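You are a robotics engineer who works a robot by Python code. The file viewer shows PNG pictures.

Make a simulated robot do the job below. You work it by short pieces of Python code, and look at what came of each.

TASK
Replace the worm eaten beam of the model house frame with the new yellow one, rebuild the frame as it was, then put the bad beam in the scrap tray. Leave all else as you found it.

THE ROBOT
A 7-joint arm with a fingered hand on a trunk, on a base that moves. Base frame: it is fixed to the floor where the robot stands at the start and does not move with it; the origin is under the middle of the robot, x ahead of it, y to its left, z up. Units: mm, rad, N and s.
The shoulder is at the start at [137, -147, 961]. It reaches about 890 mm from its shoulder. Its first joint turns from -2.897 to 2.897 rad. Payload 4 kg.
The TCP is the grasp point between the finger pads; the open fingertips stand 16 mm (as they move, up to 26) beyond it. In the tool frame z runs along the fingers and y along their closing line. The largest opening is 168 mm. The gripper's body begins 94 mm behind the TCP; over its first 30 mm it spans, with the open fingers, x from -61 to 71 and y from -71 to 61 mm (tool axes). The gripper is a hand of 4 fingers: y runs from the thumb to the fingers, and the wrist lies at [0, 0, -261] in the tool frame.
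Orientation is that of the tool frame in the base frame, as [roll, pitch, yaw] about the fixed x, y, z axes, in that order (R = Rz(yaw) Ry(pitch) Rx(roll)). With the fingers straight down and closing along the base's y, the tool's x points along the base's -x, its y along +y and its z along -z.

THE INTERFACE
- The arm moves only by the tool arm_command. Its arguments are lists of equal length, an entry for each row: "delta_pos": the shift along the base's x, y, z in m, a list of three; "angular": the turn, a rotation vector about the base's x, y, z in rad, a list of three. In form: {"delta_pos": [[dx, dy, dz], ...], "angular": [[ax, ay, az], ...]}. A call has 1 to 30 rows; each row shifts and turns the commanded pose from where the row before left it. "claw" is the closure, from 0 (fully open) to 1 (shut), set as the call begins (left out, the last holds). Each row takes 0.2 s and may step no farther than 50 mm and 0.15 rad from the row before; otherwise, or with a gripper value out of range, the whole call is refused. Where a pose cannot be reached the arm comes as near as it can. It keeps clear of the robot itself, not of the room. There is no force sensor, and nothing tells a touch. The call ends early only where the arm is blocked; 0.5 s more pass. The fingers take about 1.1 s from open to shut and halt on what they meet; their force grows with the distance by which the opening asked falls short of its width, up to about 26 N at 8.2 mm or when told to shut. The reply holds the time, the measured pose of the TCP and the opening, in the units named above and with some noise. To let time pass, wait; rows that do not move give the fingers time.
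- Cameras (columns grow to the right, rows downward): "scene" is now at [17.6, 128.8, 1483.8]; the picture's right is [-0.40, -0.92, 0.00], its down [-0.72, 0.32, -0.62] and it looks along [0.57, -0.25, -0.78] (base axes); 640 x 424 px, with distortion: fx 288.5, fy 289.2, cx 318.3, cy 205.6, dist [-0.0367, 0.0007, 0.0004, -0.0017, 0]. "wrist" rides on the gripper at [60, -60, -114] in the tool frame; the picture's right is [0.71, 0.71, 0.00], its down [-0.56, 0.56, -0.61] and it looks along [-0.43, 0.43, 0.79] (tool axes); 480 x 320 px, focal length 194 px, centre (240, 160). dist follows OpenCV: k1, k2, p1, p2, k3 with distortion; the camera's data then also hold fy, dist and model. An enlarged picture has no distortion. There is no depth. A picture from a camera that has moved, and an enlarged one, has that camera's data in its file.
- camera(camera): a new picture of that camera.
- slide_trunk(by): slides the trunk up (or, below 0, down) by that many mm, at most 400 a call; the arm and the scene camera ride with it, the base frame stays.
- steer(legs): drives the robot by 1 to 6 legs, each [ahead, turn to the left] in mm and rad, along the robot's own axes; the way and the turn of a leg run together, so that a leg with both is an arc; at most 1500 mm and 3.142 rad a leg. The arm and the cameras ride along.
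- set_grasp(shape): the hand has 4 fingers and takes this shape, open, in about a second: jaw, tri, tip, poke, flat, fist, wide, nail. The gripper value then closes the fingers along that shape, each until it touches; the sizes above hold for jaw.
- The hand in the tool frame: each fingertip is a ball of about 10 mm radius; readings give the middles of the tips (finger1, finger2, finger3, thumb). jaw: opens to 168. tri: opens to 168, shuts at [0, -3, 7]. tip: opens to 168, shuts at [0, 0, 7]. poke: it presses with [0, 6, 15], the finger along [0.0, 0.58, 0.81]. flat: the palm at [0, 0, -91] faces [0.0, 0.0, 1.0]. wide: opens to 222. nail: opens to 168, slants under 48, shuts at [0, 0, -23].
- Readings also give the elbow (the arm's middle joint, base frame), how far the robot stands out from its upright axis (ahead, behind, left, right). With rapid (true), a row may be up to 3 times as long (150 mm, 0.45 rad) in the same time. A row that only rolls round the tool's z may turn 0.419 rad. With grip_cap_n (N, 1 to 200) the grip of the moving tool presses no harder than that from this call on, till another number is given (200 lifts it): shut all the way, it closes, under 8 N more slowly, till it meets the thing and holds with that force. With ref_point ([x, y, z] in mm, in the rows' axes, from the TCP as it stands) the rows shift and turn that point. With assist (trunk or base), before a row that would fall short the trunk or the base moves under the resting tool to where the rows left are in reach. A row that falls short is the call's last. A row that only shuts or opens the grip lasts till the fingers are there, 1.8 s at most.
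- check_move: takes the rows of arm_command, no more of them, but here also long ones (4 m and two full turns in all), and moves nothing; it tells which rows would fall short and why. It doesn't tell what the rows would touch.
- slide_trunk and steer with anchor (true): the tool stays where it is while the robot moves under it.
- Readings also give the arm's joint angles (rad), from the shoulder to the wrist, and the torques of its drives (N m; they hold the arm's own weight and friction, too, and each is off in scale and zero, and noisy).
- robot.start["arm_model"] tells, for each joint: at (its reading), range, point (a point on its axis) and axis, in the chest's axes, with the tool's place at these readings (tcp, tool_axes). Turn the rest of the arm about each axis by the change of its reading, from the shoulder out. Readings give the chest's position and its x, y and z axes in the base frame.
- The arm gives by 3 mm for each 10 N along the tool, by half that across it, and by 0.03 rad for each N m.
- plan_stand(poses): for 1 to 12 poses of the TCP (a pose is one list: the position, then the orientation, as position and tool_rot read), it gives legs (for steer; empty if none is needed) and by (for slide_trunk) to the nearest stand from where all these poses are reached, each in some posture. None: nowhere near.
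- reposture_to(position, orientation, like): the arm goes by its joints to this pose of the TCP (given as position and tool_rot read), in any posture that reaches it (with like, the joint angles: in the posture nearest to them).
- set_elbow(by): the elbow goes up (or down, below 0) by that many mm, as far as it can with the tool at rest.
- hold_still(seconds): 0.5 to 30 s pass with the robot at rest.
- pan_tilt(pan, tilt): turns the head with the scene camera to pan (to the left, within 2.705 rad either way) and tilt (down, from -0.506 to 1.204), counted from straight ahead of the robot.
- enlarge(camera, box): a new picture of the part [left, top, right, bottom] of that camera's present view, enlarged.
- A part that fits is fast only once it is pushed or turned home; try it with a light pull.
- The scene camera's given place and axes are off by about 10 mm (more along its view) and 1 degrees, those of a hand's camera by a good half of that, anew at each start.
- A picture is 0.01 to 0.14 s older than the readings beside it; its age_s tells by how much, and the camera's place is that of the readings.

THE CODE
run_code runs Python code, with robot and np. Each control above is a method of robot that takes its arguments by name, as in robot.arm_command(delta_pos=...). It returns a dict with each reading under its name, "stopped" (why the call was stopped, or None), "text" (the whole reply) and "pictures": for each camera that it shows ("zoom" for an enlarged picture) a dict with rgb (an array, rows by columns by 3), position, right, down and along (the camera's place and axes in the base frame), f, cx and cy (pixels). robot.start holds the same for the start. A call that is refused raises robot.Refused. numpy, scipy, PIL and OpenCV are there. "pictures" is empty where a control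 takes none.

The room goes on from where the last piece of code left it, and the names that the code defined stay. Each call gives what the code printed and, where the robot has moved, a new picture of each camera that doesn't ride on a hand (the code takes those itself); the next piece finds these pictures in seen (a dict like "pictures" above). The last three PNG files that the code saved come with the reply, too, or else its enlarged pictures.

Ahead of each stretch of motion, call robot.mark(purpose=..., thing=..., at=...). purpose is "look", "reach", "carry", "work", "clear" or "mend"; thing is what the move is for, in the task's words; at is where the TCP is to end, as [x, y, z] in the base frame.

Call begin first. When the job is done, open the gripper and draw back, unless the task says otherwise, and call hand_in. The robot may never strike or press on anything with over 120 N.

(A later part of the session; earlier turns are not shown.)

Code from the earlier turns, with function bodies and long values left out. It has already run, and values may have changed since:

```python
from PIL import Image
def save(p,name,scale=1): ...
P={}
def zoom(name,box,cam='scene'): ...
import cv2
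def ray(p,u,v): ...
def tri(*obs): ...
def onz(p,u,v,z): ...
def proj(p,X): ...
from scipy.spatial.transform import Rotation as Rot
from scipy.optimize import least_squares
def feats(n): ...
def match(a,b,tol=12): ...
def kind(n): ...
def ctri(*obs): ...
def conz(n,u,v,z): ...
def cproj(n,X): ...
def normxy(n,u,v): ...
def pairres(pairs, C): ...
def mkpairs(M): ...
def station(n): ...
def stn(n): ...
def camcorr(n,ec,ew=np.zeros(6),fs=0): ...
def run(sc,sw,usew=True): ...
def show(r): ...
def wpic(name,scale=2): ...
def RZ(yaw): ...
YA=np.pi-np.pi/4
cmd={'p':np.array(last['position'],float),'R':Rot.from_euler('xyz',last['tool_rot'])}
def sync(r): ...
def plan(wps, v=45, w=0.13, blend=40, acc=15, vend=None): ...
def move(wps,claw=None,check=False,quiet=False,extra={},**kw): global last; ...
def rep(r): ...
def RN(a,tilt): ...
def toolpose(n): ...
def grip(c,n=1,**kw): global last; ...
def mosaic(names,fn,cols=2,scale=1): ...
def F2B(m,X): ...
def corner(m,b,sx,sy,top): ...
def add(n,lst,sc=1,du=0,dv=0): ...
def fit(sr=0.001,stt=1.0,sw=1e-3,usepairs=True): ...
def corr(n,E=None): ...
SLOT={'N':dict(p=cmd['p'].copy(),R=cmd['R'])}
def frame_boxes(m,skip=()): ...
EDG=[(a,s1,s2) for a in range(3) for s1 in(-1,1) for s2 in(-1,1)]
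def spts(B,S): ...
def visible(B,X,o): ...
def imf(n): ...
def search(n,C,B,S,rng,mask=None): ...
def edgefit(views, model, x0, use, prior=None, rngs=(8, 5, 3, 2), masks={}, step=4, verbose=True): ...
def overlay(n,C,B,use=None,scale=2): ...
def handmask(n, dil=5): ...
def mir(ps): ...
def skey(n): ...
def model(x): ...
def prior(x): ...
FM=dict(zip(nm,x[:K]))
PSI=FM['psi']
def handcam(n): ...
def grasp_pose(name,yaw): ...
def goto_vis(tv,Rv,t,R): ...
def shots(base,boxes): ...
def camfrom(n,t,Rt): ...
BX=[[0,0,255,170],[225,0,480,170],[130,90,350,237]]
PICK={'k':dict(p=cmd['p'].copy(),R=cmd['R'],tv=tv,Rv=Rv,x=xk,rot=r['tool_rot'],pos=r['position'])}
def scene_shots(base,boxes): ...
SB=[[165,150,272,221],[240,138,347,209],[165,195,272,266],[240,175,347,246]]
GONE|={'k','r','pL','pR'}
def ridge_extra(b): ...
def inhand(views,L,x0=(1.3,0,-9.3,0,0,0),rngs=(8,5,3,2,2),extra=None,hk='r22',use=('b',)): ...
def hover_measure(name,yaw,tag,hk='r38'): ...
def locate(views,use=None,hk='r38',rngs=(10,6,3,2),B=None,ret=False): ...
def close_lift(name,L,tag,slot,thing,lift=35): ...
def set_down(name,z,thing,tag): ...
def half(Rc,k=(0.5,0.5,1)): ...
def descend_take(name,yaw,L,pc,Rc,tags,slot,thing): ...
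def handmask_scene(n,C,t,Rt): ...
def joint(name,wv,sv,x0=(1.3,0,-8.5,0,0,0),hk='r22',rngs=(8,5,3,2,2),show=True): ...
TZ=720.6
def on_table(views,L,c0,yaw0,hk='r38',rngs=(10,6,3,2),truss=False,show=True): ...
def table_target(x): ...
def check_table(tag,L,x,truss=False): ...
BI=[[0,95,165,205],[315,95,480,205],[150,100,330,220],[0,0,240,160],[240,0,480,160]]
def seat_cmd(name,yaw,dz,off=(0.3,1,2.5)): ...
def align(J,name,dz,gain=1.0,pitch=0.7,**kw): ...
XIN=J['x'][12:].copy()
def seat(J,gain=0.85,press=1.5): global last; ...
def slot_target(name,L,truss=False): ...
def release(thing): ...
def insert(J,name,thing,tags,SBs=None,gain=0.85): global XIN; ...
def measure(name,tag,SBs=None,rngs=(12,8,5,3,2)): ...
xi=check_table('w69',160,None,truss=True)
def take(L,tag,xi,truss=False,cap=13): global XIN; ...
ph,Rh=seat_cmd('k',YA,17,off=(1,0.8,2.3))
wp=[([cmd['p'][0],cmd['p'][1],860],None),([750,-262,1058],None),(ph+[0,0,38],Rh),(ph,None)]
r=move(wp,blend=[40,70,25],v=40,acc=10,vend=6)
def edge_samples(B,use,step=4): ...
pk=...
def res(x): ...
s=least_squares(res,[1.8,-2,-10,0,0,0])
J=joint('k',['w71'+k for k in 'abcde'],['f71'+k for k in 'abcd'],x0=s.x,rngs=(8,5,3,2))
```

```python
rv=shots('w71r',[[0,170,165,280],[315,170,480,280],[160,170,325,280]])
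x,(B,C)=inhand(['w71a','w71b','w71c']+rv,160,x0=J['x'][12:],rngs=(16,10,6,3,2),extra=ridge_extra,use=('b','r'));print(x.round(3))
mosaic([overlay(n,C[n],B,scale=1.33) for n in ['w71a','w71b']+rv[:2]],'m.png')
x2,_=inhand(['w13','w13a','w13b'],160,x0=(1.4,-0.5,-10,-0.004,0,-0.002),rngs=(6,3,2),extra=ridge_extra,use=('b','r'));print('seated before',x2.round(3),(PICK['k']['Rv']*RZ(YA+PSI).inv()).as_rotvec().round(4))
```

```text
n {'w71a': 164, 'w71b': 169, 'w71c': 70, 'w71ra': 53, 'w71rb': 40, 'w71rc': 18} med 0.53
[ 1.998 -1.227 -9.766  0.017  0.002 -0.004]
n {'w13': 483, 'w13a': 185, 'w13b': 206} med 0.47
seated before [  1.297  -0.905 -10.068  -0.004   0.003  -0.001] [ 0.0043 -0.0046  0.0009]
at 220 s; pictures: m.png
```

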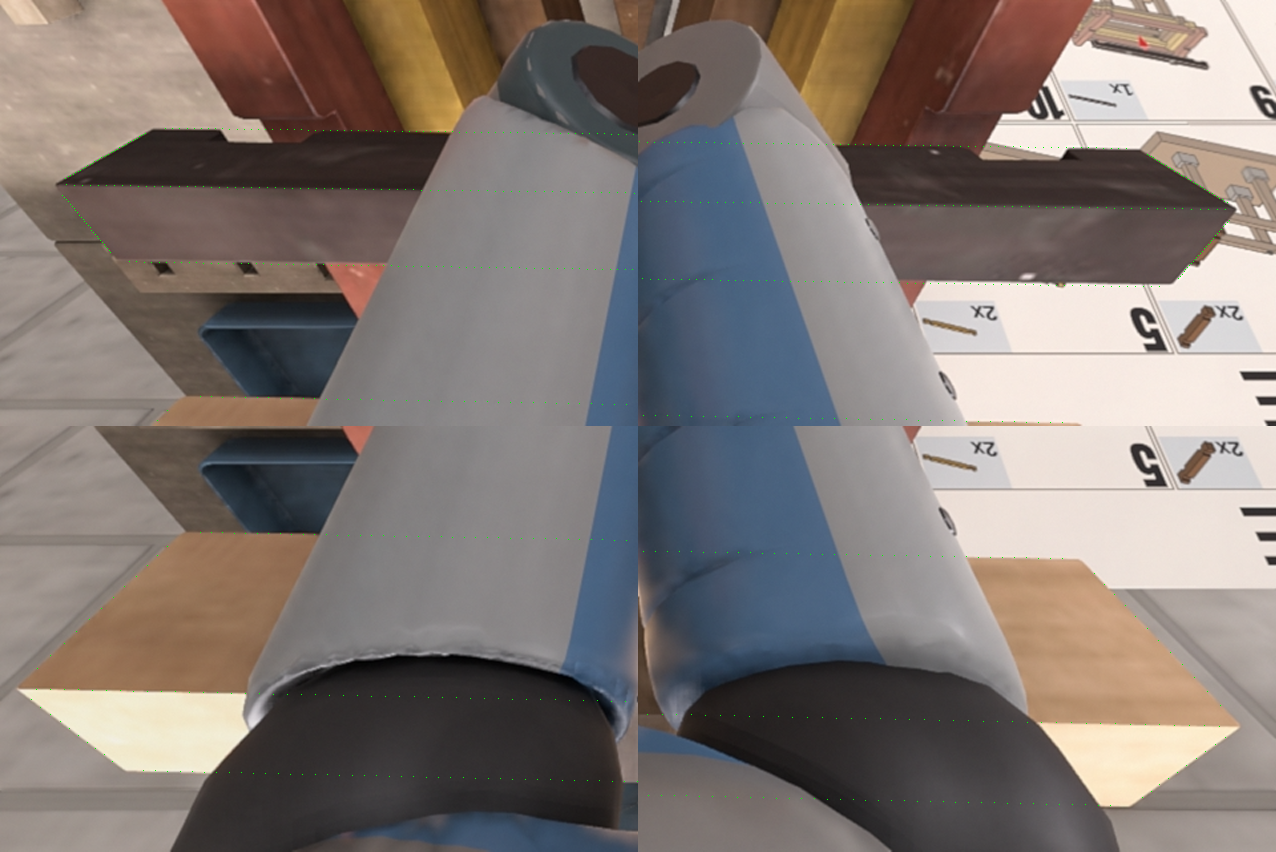

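```python
align(J,'k',8.3,gain=0.75,pitch=1.0);XIN=J['x'][12:].copy()
J=measure('k','w72',rngs=(8,5,3,2))
```

```text
step [-0.82 -0.86 -7.53] [-0.017   0.0002  0.0087]
t 221.2 pos [631.5, 153.4, 1009.4] rot [-3.128, 0.012, 2.344] err [ 0.2  0.7 -2.4] [-0.0011  0.0012 -0.0046] open 26.6 
   q [0.25, -1.051, 0.129, 1.866, 0.031, 1.161, 0.023] elbow [442.1, -41.4, 1351.6] chest [174.6, -57.5, 1099.7] tau [0.26, 0.14, -9.99, -6.6, 0.04, 0.04, -0.02]
n {'w72a': 145, 'w72b': 157, 'w72c': 90, 'w72d': 276, 'w72e': 277, 'f72a': 331, 'f72b': 440, 'f72c': 474, 'f72d': 518} med 0.72
tool [ 630.8  153.1 1009. ] cmd-vis [ 0.5 -0.4  2.8] in hand [ 2.019 -1.48  -9.938  0.018 -0.004 -0.003] 
 beam-seat [-0.17  0.58  8.9 ] turn needed [-0.0012  0.0028  0.0061] ends [[-0.9, 0.6, 8.7], [0.6, 0.6, 9.0]]
at 221 s; pictures: scene, m.png
```

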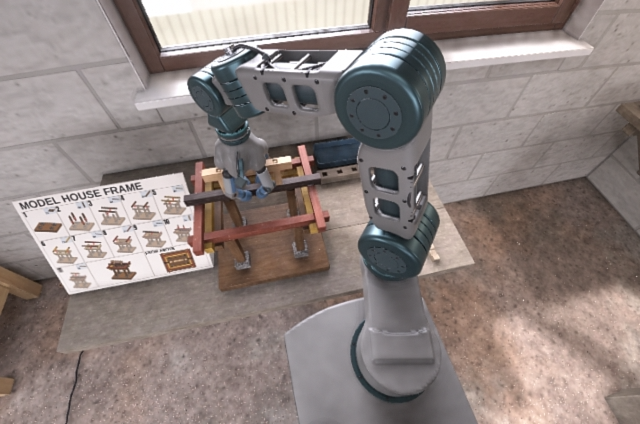

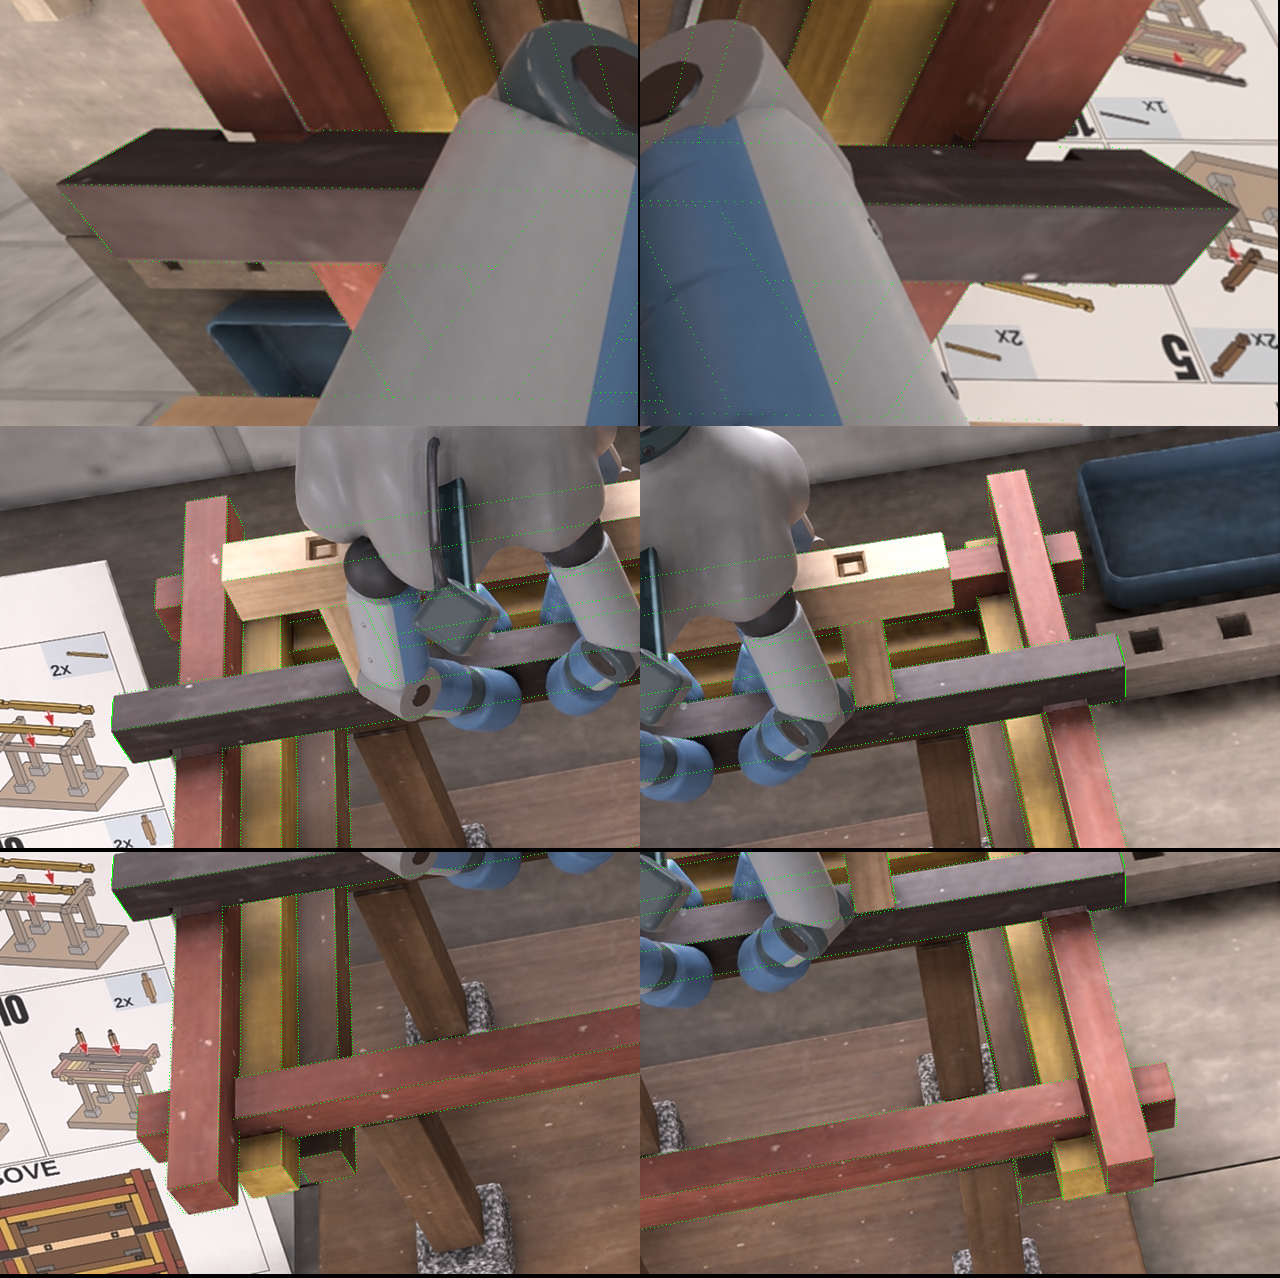

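```python
robot.mark(purpose='work',thing='black beam with posts and ridge',at=(cmd['p']-[0,0,10]).round().tolist())
seat(J);XIN=J['x'][12:].copy()
J=measure('k','w73',rngs=(8,5,3,2))
```

```text
lat [ 0.14 -0.5   0.  ] h 8.9
t 222.7 pos [630.7, 150.7, 1000.0] rot [-3.13, 0.013, 2.352] err [-0.8 -1.5 -1.4] [-0.0004 -0.0009 -0.0026] open 26.7 
   q [0.257, -1.058, 0.136, 1.89, 0.03, 1.127, 0.016] elbow [444.2, -42.1, 1354.6] chest [174.4, -57.5, 1099.8] tau [0.41, 0.61, -8.28, -4.97, 0.08, 0.52, -0.09]
[[20.7, -0.8, 6.0], [0.7, 22.2, 6.2], [-21.7, 0.5, 5.9], [0.3, -21.0, 6.0]] None
n {'w73a': 153, 'w73b': 167, 'w73c': 93, 'w73d': 264, 'w73e': 266, 'f73a': 346, 'f73b': 428, 'f73c': 483, 'f73d': 526} med 0.67
tool [630.7 151.8 999.7] cmd-vis [0.8 0.5 1.8] in hand [ 2.068 -1.219 -9.828  0.015 -0.006 -0.005] 
 beam-seat [-0.24 -0.45 -0.32] turn needed [0.0008 0.0065 0.0005] ends [[-0.3, -0.5, -0.2], [-0.2, -0.5, -0.4]]
at 223 s; pictures: scene, m.png
```

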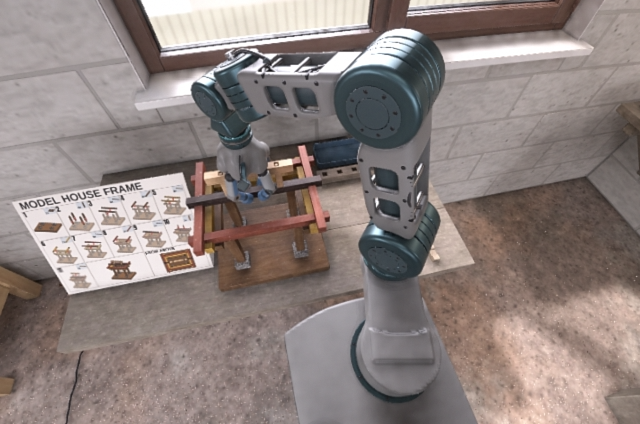

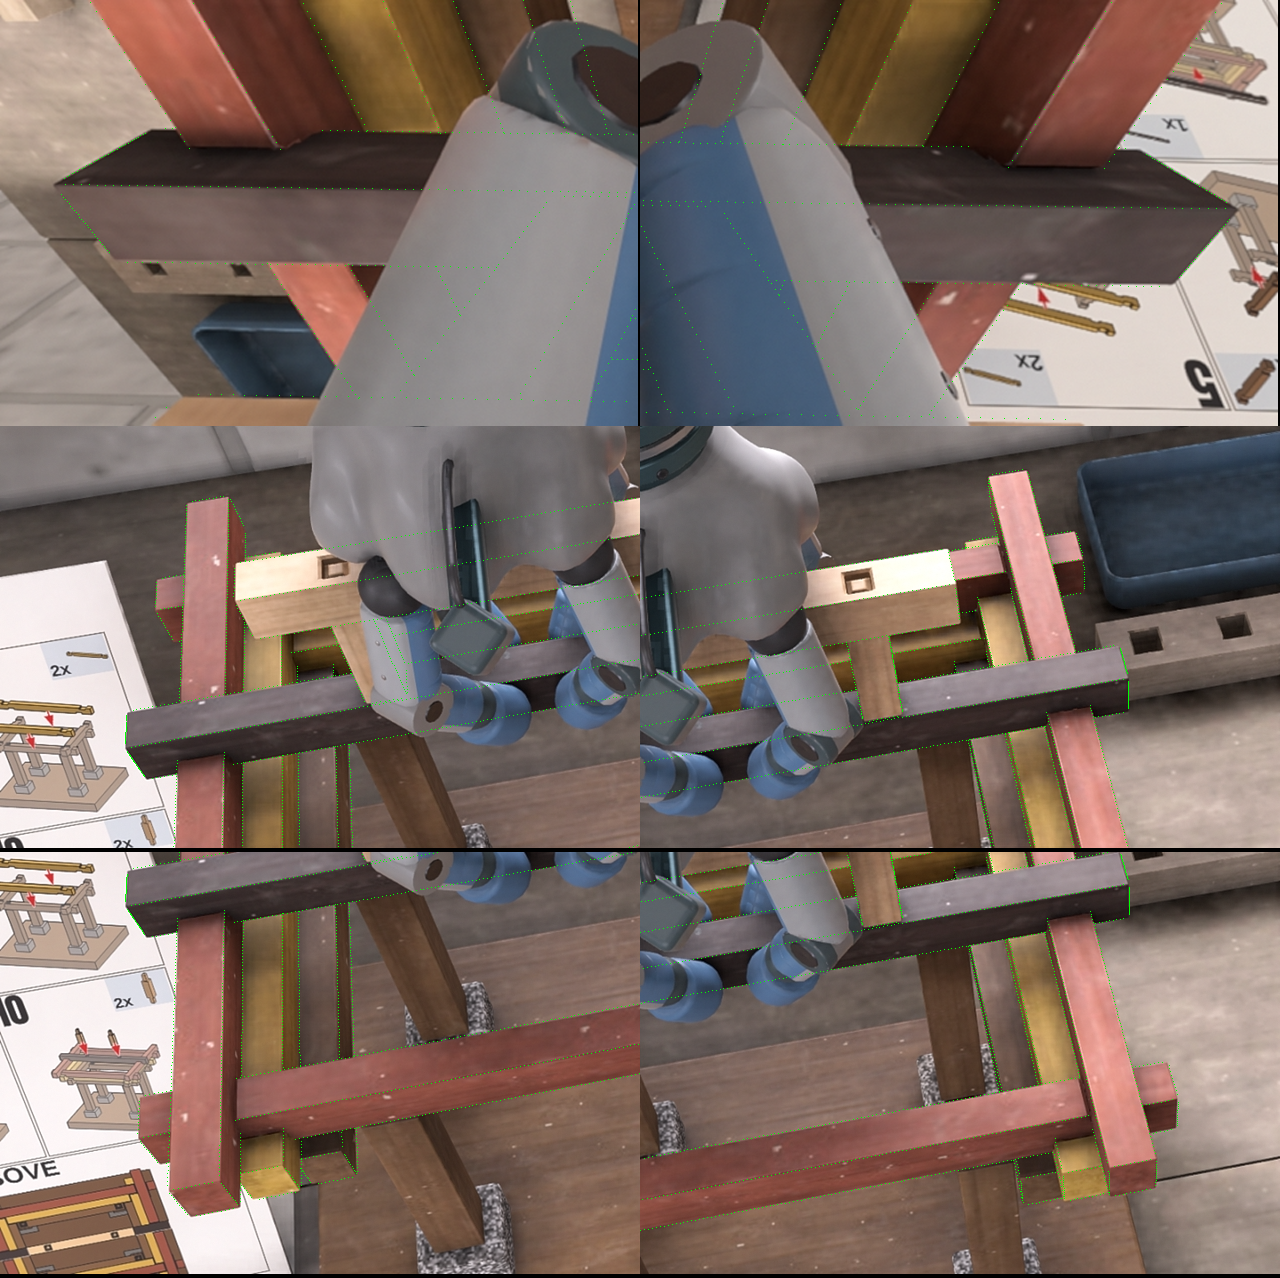

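```python
release('black beam with posts and ridge');GONE.clear()
tg=SLOT['bad']['p']+[0,0,1.0];Rg=RN(np.pi/2,0.04)
robot.mark(purpose='reach',thing='worm eaten beam',at=tg.round().tolist())
wp=[(cmd['p']+[0,0,138],None),([600,-140,1130],RZ(YA+0.9)),([tg[0],tg[1],880],Rg),(tg,None)]
move(wp,check=True,blend=[25,80,50])
r=move(wp,blend=[25,80,50],vend=8)
xi=check_table('w74',115,None)
fv=scene_shots('f74',SB);mosaic(fv,'m0.png')
zoom('g0',[300,110,420,190])
```

```text
t 223.9 pos [630.5, 150.3, 998.9] rot [-3.129, 0.014, 2.353] err [-1.  -1.9 -2.5] [-0.0018 -0.0009 -0.0016] open 64.5 
   q [0.257, -1.058, 0.138, 1.892, 0.03, 1.126, 0.016] elbow [444.1, -43.1, 1354.0] chest [174.5, -57.5, 1099.7] tau [-0.13, 0.24, -9.74, -6.11, -0.02, 0.06, -0.07]
   tips [[41.2, -0.5, 6.2], [0.5, 41.1, 5.2], [-40.8, -0.5, 5.7], [0.2, -40.9, 6.1]] None
23 every row is in reach
fingertips at the last pose, as now bent (base frame): [[545.0, -354.0, 733.0], [545.0, -296.0, 735.0], [603.0, -296.0, 736.0], [603.0, -354.0, 733.0]]
t 231.5 pos [574.7, -327.4, 755.5] rot [3.096, 0.058, -2.355] err [-0.3 -2.4 13. ] [ 0.033  -0.0089  0.0023] open 65.5 
   q [0.958, -0.346, 0.665, 2.253, -0.066, 0.258, -2.932] elbow [494.1, -293.5, 1285.3] chest [171.1, -56.9, 1101.9] tau [-0.54, -0.16, 1.98, 1.33, 1.05, -1.38, -0.12]
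n {'w74a': 52, 'w74b': 64, 'w74c': 86} med 0.65
rel. hand [-7.187 -5.292  3.677  0.031 -0.081  0.034]
at 232 s; pictures: scene, m.png, m0.png, g0.png
```

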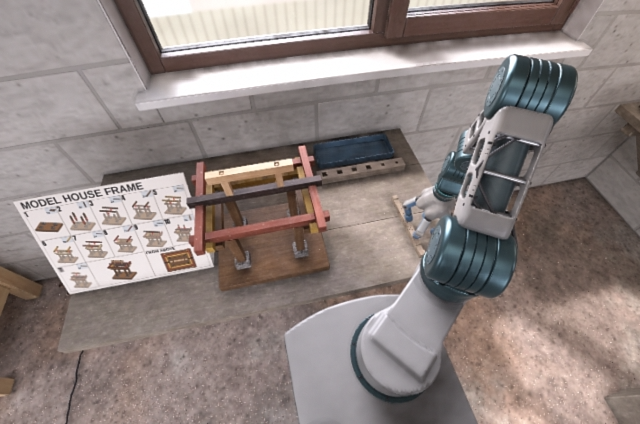

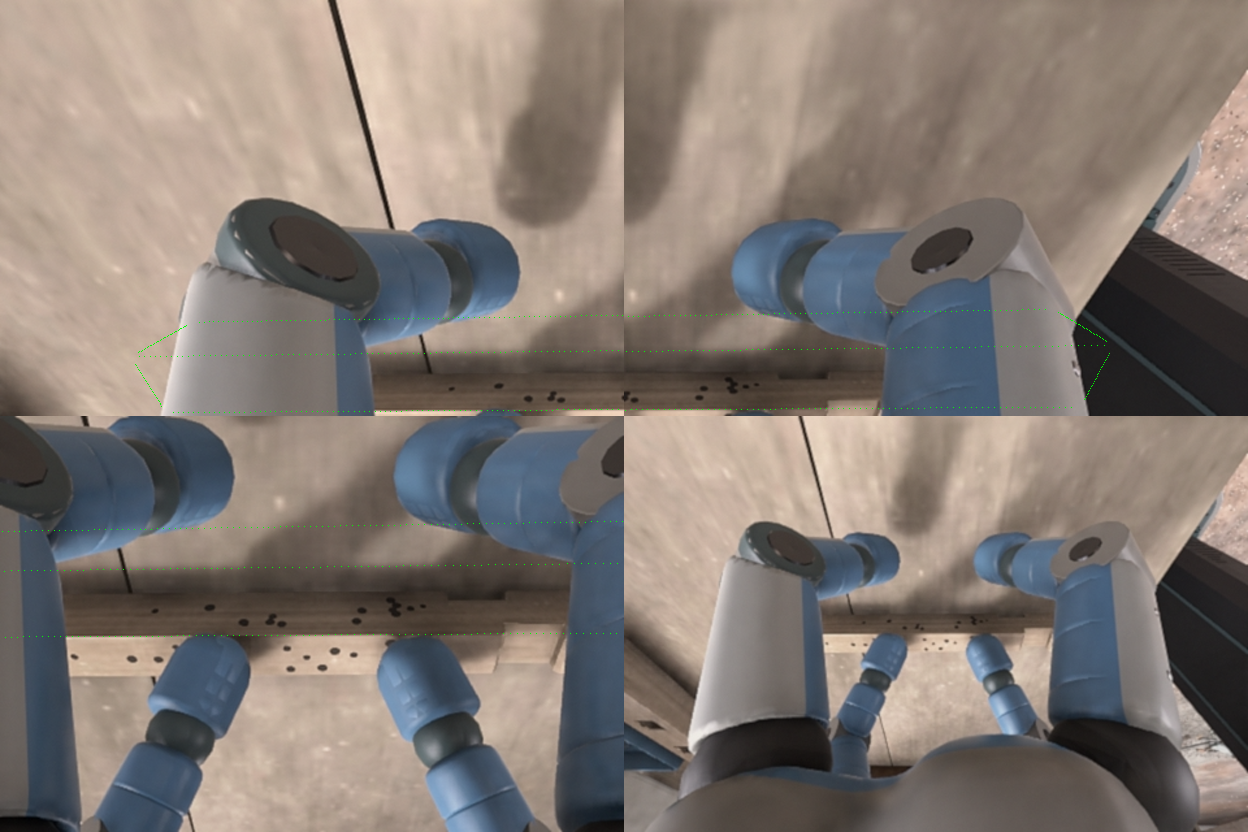

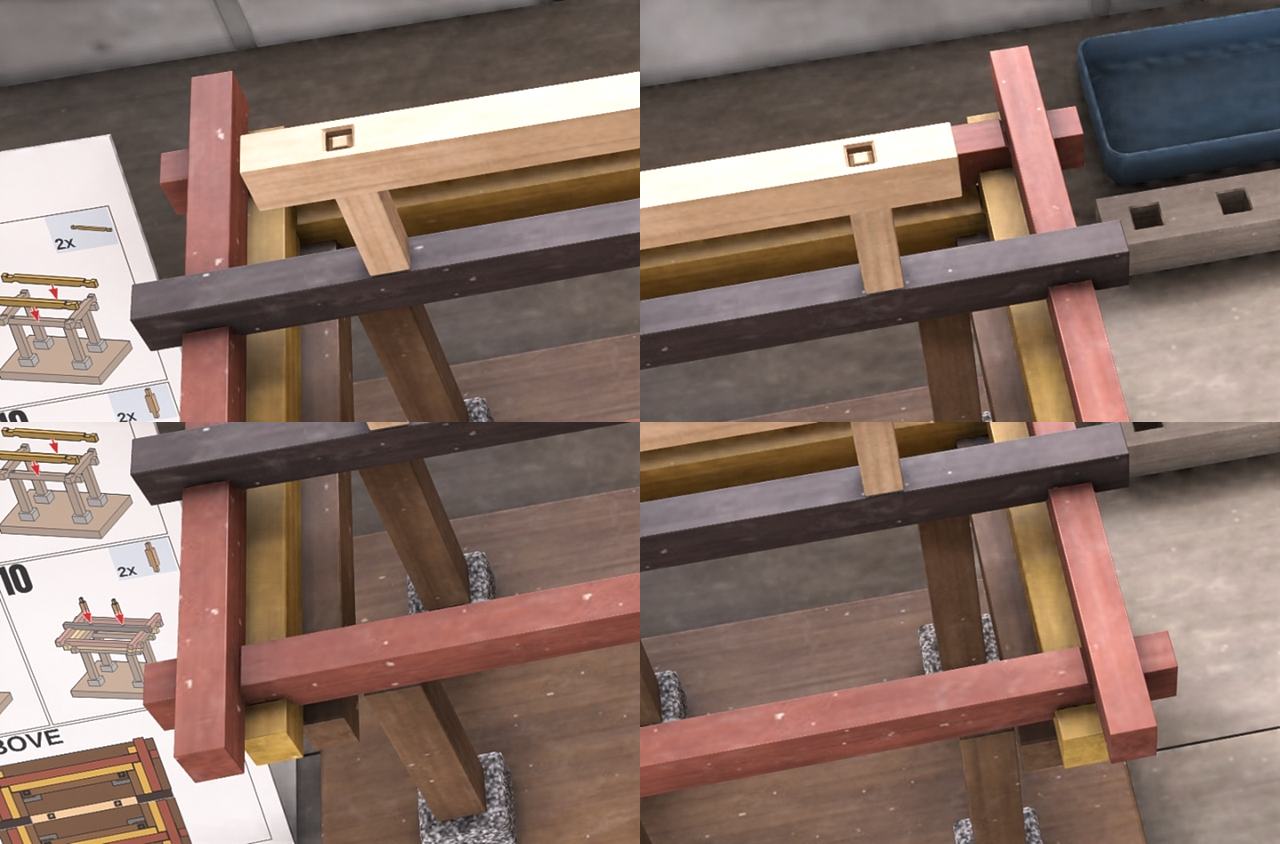

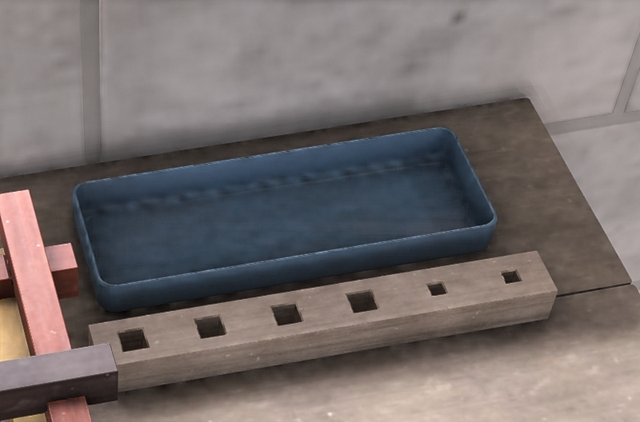

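```python
robot.mark(purpose='mend',thing='worm eaten beam',at=[575,-300,741])
r=move([(cmd['p']+[0,0,32],None)],v=20,acc=10)
wpic('w75');vs=shots('w75',BX)
print('bad far end earlier',conz('w68',178,13,TZ+22),'now',conz('w74',240,246*0+175,TZ+22))
zoom('g1',[370,170,477,280])
```

```text
t 232.8 pos [573.4, -326.8, 772.8] rot [3.118, 0.033, -2.358] err [-1.6 -1.8 -1.7] [-0.0002 -0.0068 -0.0015] open 62.5 
   q [0.948, -0.36, 0.576, 2.311, -0.037, 0.272, -2.909] elbow [481.2, -283.2, 1301.0] chest [173.3, -58.7, 1099.4] tau [-0.53, 0.03, -10.68, -2.59, 0.01, -0.01, 0.02]
bad far end earlier [ 689.8 -324.4  742.6] now [ 575.7 -290.7  742.6]
at 233 s; pictures: scene, w75.png, g1.png
```

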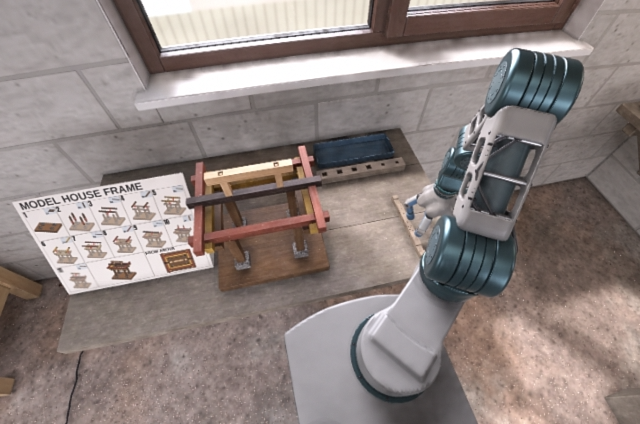

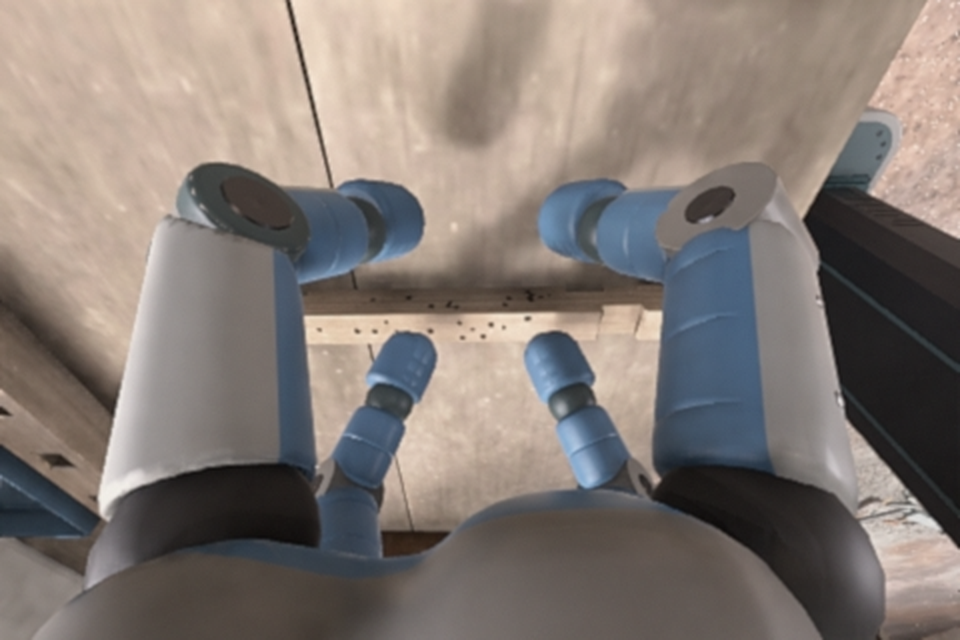

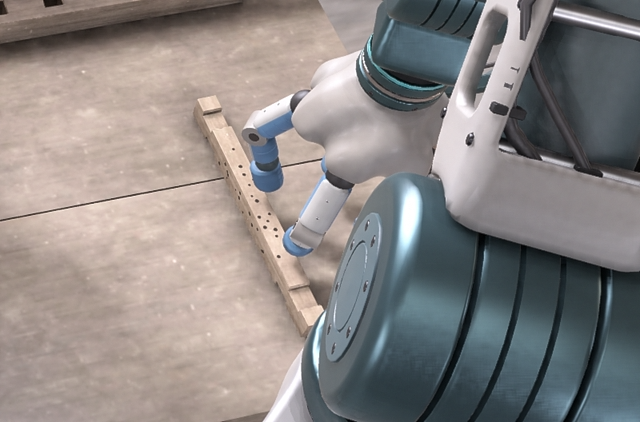

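```python
print(conz('g1',208,100,TZ+22),conz('g1',305,312,TZ+22),conz('w75',302,153,TZ+22),conz('w75',155,157,TZ+22))
sv=['g1'];c1=conz('g1',206,97,TZ+22)
xB=on_table(['w75c','w75a','w75b'],115,[c1[0]-115,-293],np.pi/2+0.02,rngs=(14,8,4,2),show=False)
B={'b':(xB[:3],Rot.from_rotvec([0,0,xB[3]]).as_matrix(),np.array([9,115,11.]))}
mosaic([overlay('w75c',corr('w75c'),B,scale=1.33),overlay('g1',corr('g1'),B,scale=1)],'m.png')
fv=scene_shots('f75',SB)
mosaic([overlay(n,corr(n),frame_boxes(FM),scale=1) for n in fv],'m0.png')
```

```text
[ 706.3 -288.2  742.6] [ 492.7 -286.9  742.6] [ 516.8 -304.5  742.6] [ 653.9 -299.   742.6]
n {'w75c': 160, 'w75a': 62, 'w75b': 66} med 0.43
on table [ 594.8   -289.458  730.296    1.592] tool [ 573.3 -327.1  772.4] cmd-given [1.7 2.1 2.1]
at 233 s; pictures: m.png, m0.png
```

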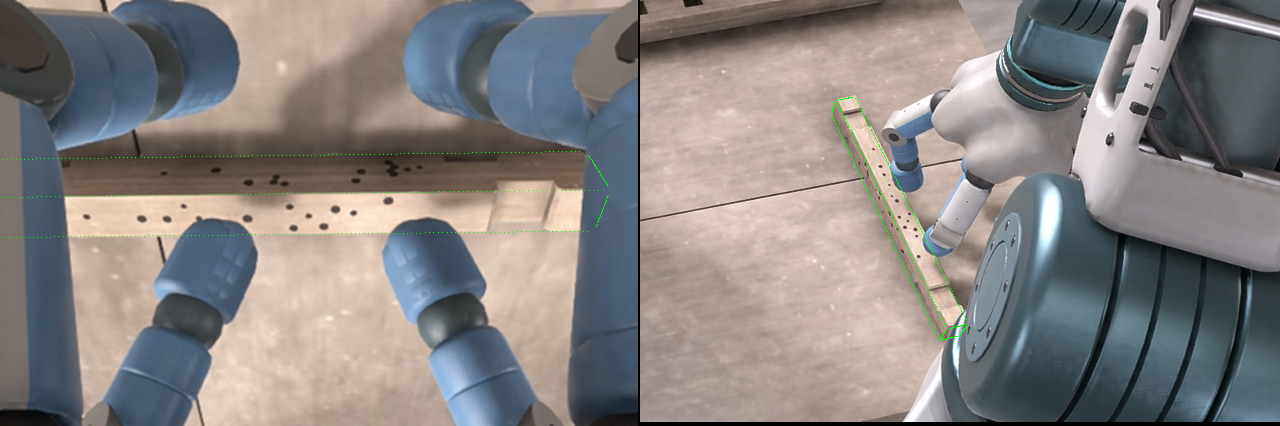

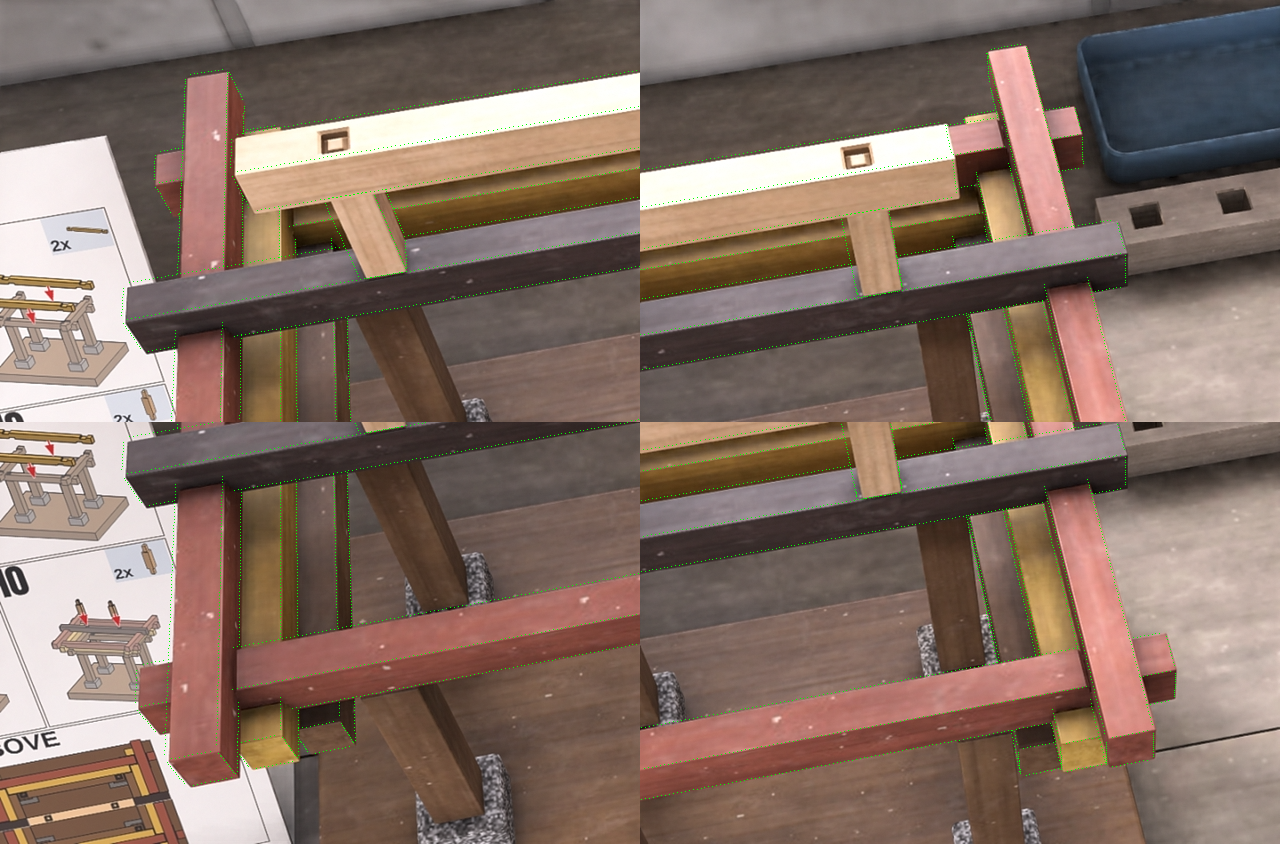

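```python
tg=np.array([595.3,-289.8,743.0]);Rg=RN(xB[3],0.04)
wp=[([tg[0],tg[1],780],Rg),(tg,None)]
move(wp,check=True,blend=10)
r=move(wp,blend=10,v=18,acc=8,vend=6)
xi=check_table('w76',115,None)
print('tray rim',[conz('g0',u,v,750) for u,v in[(75,186),(447,127),(496,222),(101,286)]])
print('sill',ctri(('s0',89,103),('s1',421,123),('w2b',272,176),('s7',134,102)))
```

```text
5 every row is in reach
fingertips at the last pose, as now bent (base frame): [[566.0, -320.0, 734.0], [565.0, -262.0, 735.0], [622.0, -261.0, 735.0], [624.0, -319.0, 734.0]]
t 234.6 pos [593.7, -292.7, 740.0] rot [3.112, 0.029, -2.336] err [-1.6 -2.9 -3. ] [ 0.0014  0.0004 -0.0007] open 62.9 
   q [0.867, -0.384, 0.696, 2.281, -0.035, 0.182, -2.831] elbow [521.2, -267.4, 1278.7] chest [173.5, -58.8, 1099.5] tau [-0.27, -0.03, -11.41, -1.54, -0.12, -0.08, 0.0]
n {'w76a': 80, 'w76b': 90, 'w76c': 157} med 0.31
rel. hand [  2.927  -1.161 -12.37   -0.018   0.03   -0.012]
tray rim [array([1005.1,  -66.7,  750. ]), array([1003.7, -357.9,  750. ]), array([ 899.5, -357.5,  750. ]), array([902.7, -63.5, 750. ])]
sill (array([1019. ,  467.1, 1021.5]), [1.3, 2.0, 1.0, 2.4])
at 235 s; pictures: scene, m.png
```

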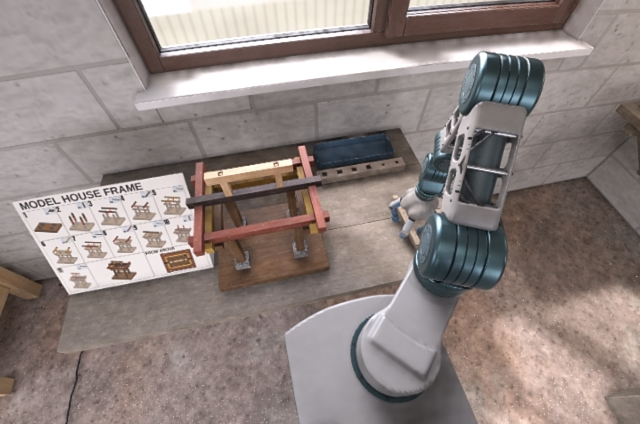

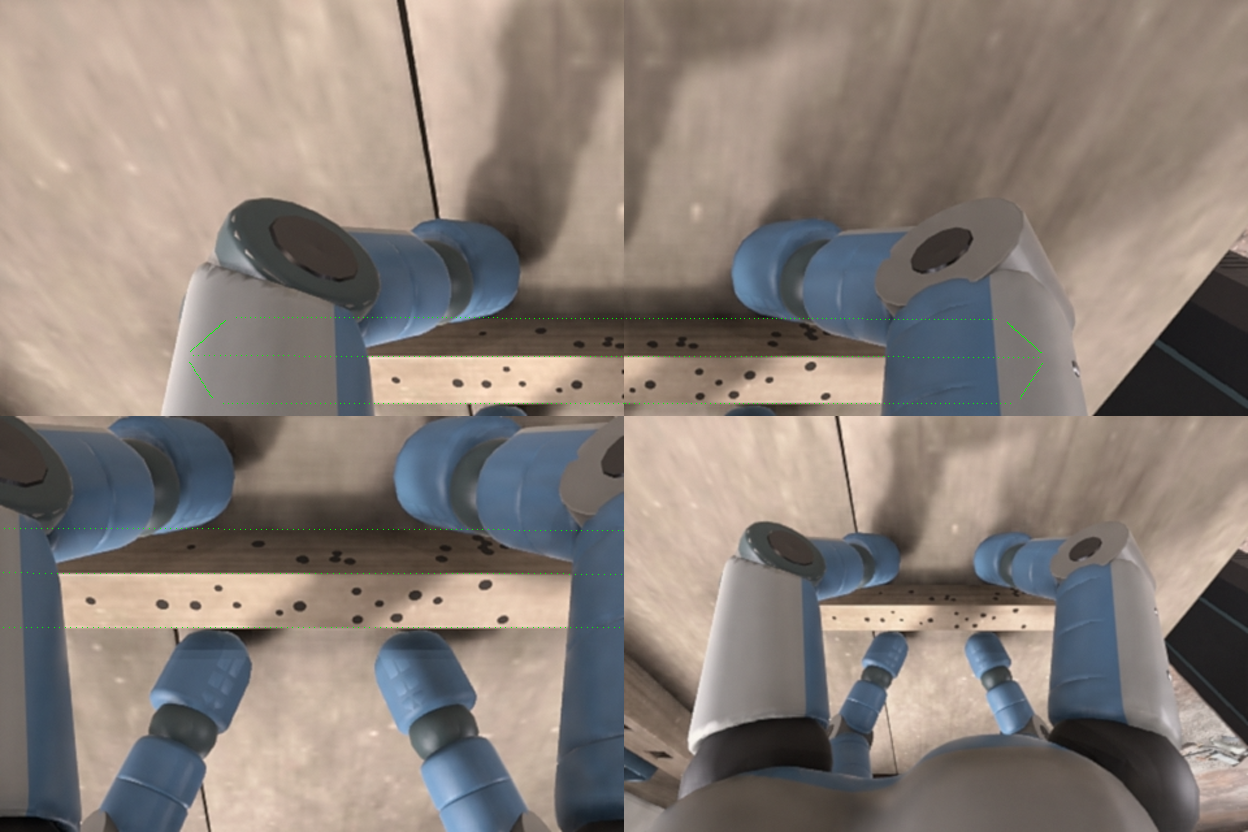

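```python
r=grip(1,grip_cap_n=13)
robot.mark(purpose='carry',thing='worm eaten beam',at=[953,-211,745])
wp=[(cmd['p']+[0,0,70],None),([780,-213,830],RN(0,0.04))]
move(wp,check=True,blend=40)
r=move(wp,blend=40,v=35,w=0.12);print(r['fingertips'])
off=cmd['p']-np.array(r['position'])
r=robot.steer(legs=[[80,0]]);show(r);last=r;sync(r)
wp=[([953,-211,830],RN(0,0.04)),([953,-211,790],None)]
move(wp,check=True,blend=30)
```

```text
t 236.5 pos [593.4, -292.6, 740.0] rot [3.112, 0.029, -2.336] err [-1.9 -2.8 -3. ] [ 0.0014  0.0004 -0.0007] open 31.0 
   q [0.867, -0.384, 0.696, 2.281, -0.035, 0.182, -2.831] elbow [521.2, -267.4, 1278.7] chest [173.5, -58.8, 1099.5] tau [-0.21, 0.45, -11.19, -2.13, -0.1, -0.1, -0.09]
   tips [[24.1, -0.1, 5.4], [0.0, 22.1, 6.1], [-21.0, 0.5, 6.2], [-0.5, -24.0, 5.7]] None
16 every row is in reach
fingertips at the last pose, as now bent (base frame): [[763.0, -196.0, 821.0], [795.0, -198.0, 822.0], [794.0, -228.0, 822.0], [763.0, -230.0, 821.0]]
t 240.4 pos [780.5, -215.2, 828.4] rot [3.115, 0.026, 2.358] err [ 0.5 -2.2 -1.6] [0.0004 0.0028 0.0022] open 30.4 
   q [0.363, -0.073, 0.639, 1.826, -0.01, 0.641, -1.044] elbow [567.1, -160.3, 1288.2] chest [173.4, -58.8, 1099.5] tau [0.24, 0.05, -13.86, -4.27, -0.14, -0.13, -0.13]
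[[23.3, -0.1, 4.2], [-0.1, 21.2, 5.3], [-21.0, 0.5, 6.2], [-0.2, -23.3, 5.9]]
{'stopped': None, 'time': 242.1, 'position': [857.3, -211.8, 828.1], 'tool_rot': [3.117, 0.026, 2.361], 'opening': 30.3, 'joint angles': [0.363, -0.073, 0.639, 1.827, -0.012, 0.639, -1.047], 'elbow': [648.2, -159.5, 1289.6], 'robot x, y, heading': [253.2, -50.9, 0.025], 'chest position': [251.6, -55.9, 1101.1]}
6 every row is in reach
fingertips at the last pose, as now bent (base frame): [[936.0, -194.0, 784.0], [967.0, -196.0, 784.0], [967.0, -225.0, 784.0], [936.0, -227.0, 783.0]]
at 242 s; pictures: scene
```

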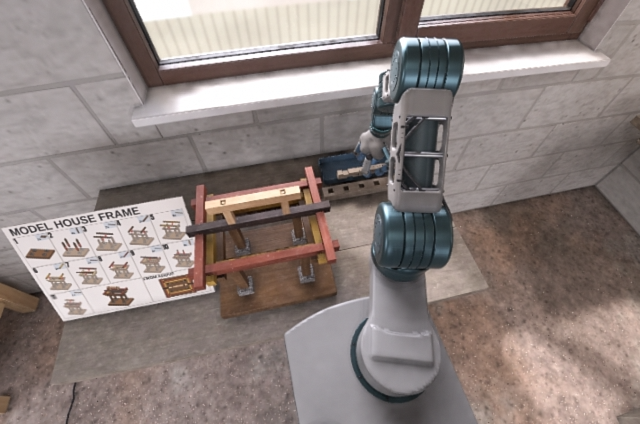

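```python
r=move(wp,blend=30,v=30,acc=12,vend=8);print(r['fingertips'])
wpic('w77');print(toolpose('w77')[0])
zoom('g2',[305,130,412,205])
C=corr('w77');im=cv2.resize(P['w77']['rgb'],None,fx=2,fy=2,interpolation=cv2.INTER_CUBIC)
rim=np.array([[1005,-66,750],[1004,-358,750],[900,-358,750],[902,-64,750]],float)
cv2.polylines(im,[(proj(C,rim)*2).astype(np.int32)],True,(0,255,0),1);Image.fromarray(im).save('w77.png')
```

```text
t 244.0 pos [951.9, -210.2, 790.4] rot [3.112, 0.031, 2.359] err [-1.1  0.8  0.4] [-0.001  -0.0028  0.0032] open 30.3 
   q [0.311, -0.058, 1.011, 1.265, -0.012, 0.824, -1.007] elbow [705.0, -156.7, 1209.1] chest [251.5, -55.9, 1101.1] tau [-0.52, 0.11, -17.08, -5.29, -0.03, -0.15, -0.01]
[[23.3, -0.1, 4.2], [0.5, 21.3, 5.3], [-21.0, 0.5, 6.2], [-0.2, -23.3, 5.9]]
[ 952.25961245 -209.68008026  790.34051742]
at 244 s; pictures: scene, g2.png, w77.png
```

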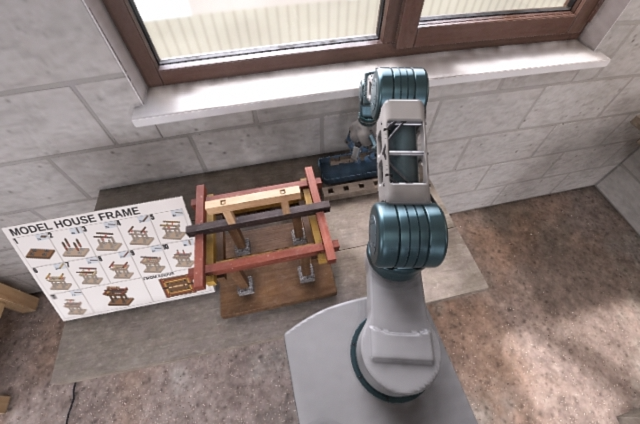

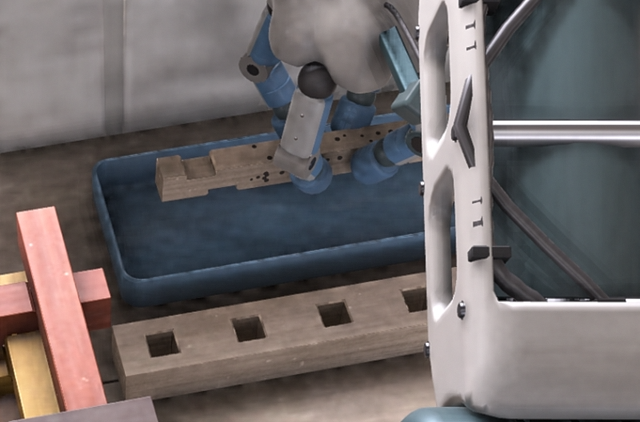

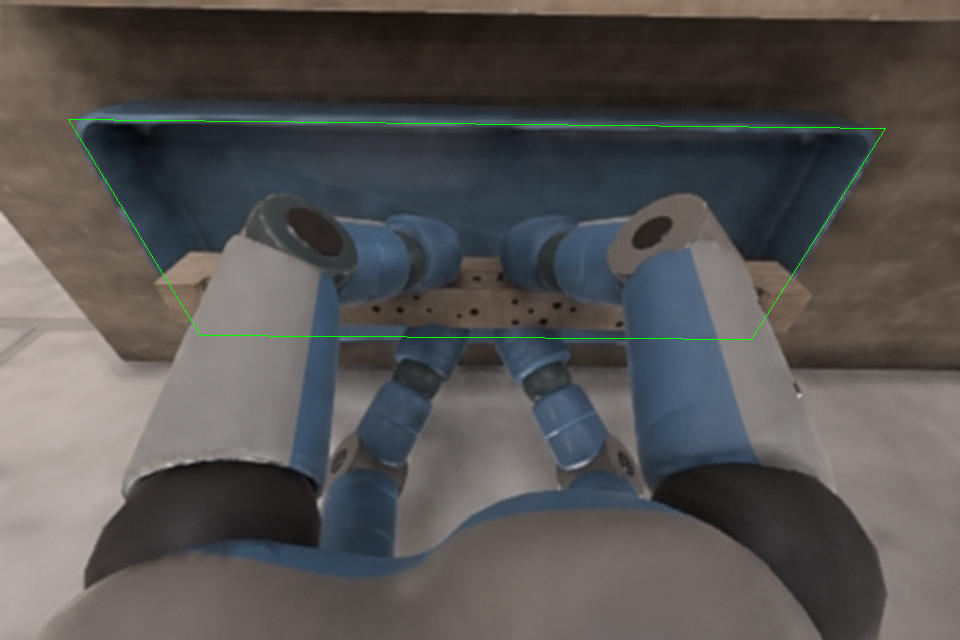

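```python
r=move([([953.5,-211,744],None)],v=14,acc=6,vend=4);print(r['fingertips'])
wpic('w78');print(toolpose('w78')[0])
zoom('g3',[305,130,412,205])
```

```text
t 245.7 pos [952.6, -211.1, 743.8] rot [3.111, 0.033, 2.361] err [-0.9 -0.1 -0.2] [-0.0017 -0.005   0.0053] open 30.3 
   q [0.309, -0.054, 1.131, 1.213, -0.009, 0.754, -1.012] elbow [715.3, -158.4, 1179.7] chest [251.5, -55.9, 1101.2] tau [0.22, 0.4, -17.03, -5.37, 0.06, -0.01, -0.1]
[[23.3, -0.1, 4.2], [0.5, 21.3, 5.3], [-21.0, 0.5, 6.2], [-0.2, -23.3, 5.9]]
[ 952.14613598 -210.2525843   744.91121982]
at 246 s; pictures: scene, w78.png, g3.png
```

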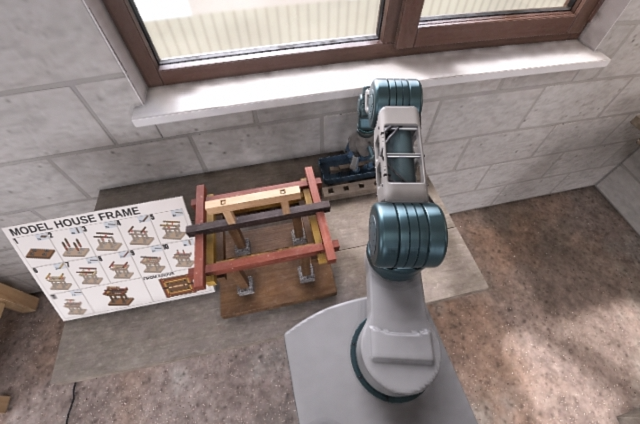

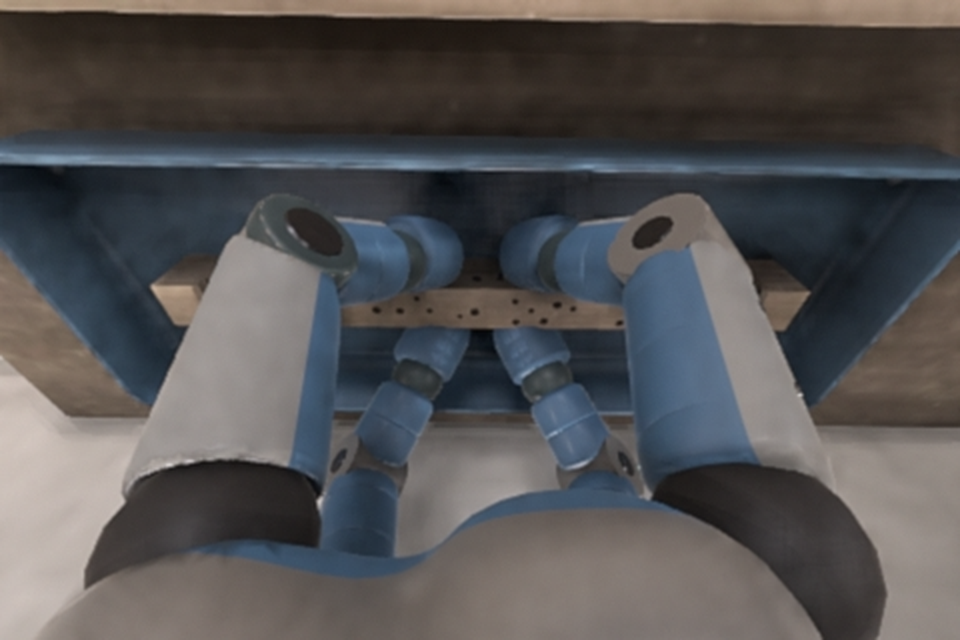

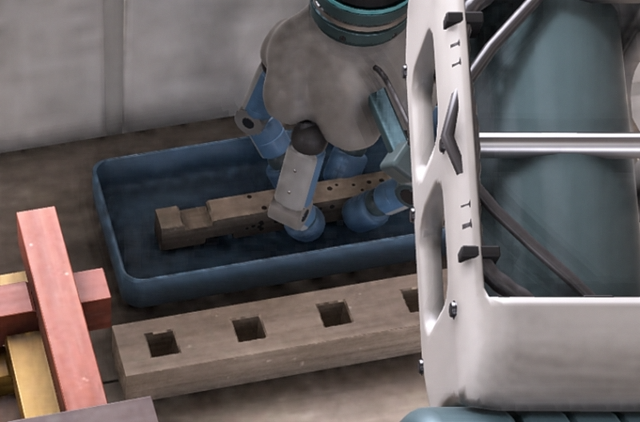

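```python
robot.mark(purpose='clear',thing='worm eaten beam',at=[750,-290,950])
r=grip(0.71)
r=move([([950,-211,800],None)],v=25,acc=12,vend=25,quiet=True)
wp=[([930,-215,860],None),([750,-290,950],RZ(YA))]
move(wp,check=True,blend=40)
r=move(wp,claw=0,blend=40,v=35)
wpic('w79')
zoom('g4',[300,125,430,215])
zoom('g5',[170,150,355,325])
```

```text
t 246.9 pos [952.6, -211.3, 743.7] rot [3.113, 0.031, 2.358] err [-0.9 -0.3 -0.3] [-0.0017 -0.0021  0.0022] open 50.1 
   q [0.309, -0.054, 1.133, 1.211, -0.01, 0.756, -1.011] elbow [717.9, -160.1, 1180.6] chest [251.5, -55.9, 1101.1] tau [-0.2, 0.12, -17.24, -5.31, -0.06, -0.04, -0.03]
   tips [[34.1, -0.3, 7.7], [-0.1, 33.9, 6.2], [-35.3, 0.1, 6.0], [0.0, -34.0, 6.6]] None
9 every row is in reach
fingertips at the last pose, as now bent (base frame): [[725.0, -265.0, 943.0], [773.0, -266.0, 944.0], [773.0, -314.0, 944.0], [725.0, -314.0, 943.0]]
t 250.7 pos [747.7, -289.6, 950.3] rot [3.136, 0.004, 2.355] err [-2.3  0.4  0.3] [ 0.0011 -0.0068 -0.0012] open 166.6 
   q [0.532, -0.017, 0.166, 2.047, -0.009, 0.923, -1.267] elbow [527.8, -172.2, 1354.1] chest [251.4, -56.1, 1101.1] tau [0.17, 0.32, -9.2, -5.7, 0.08, 0.08, -0.05]
at 251 s; pictures: scene, w79.png, g4.png, g5.png
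```

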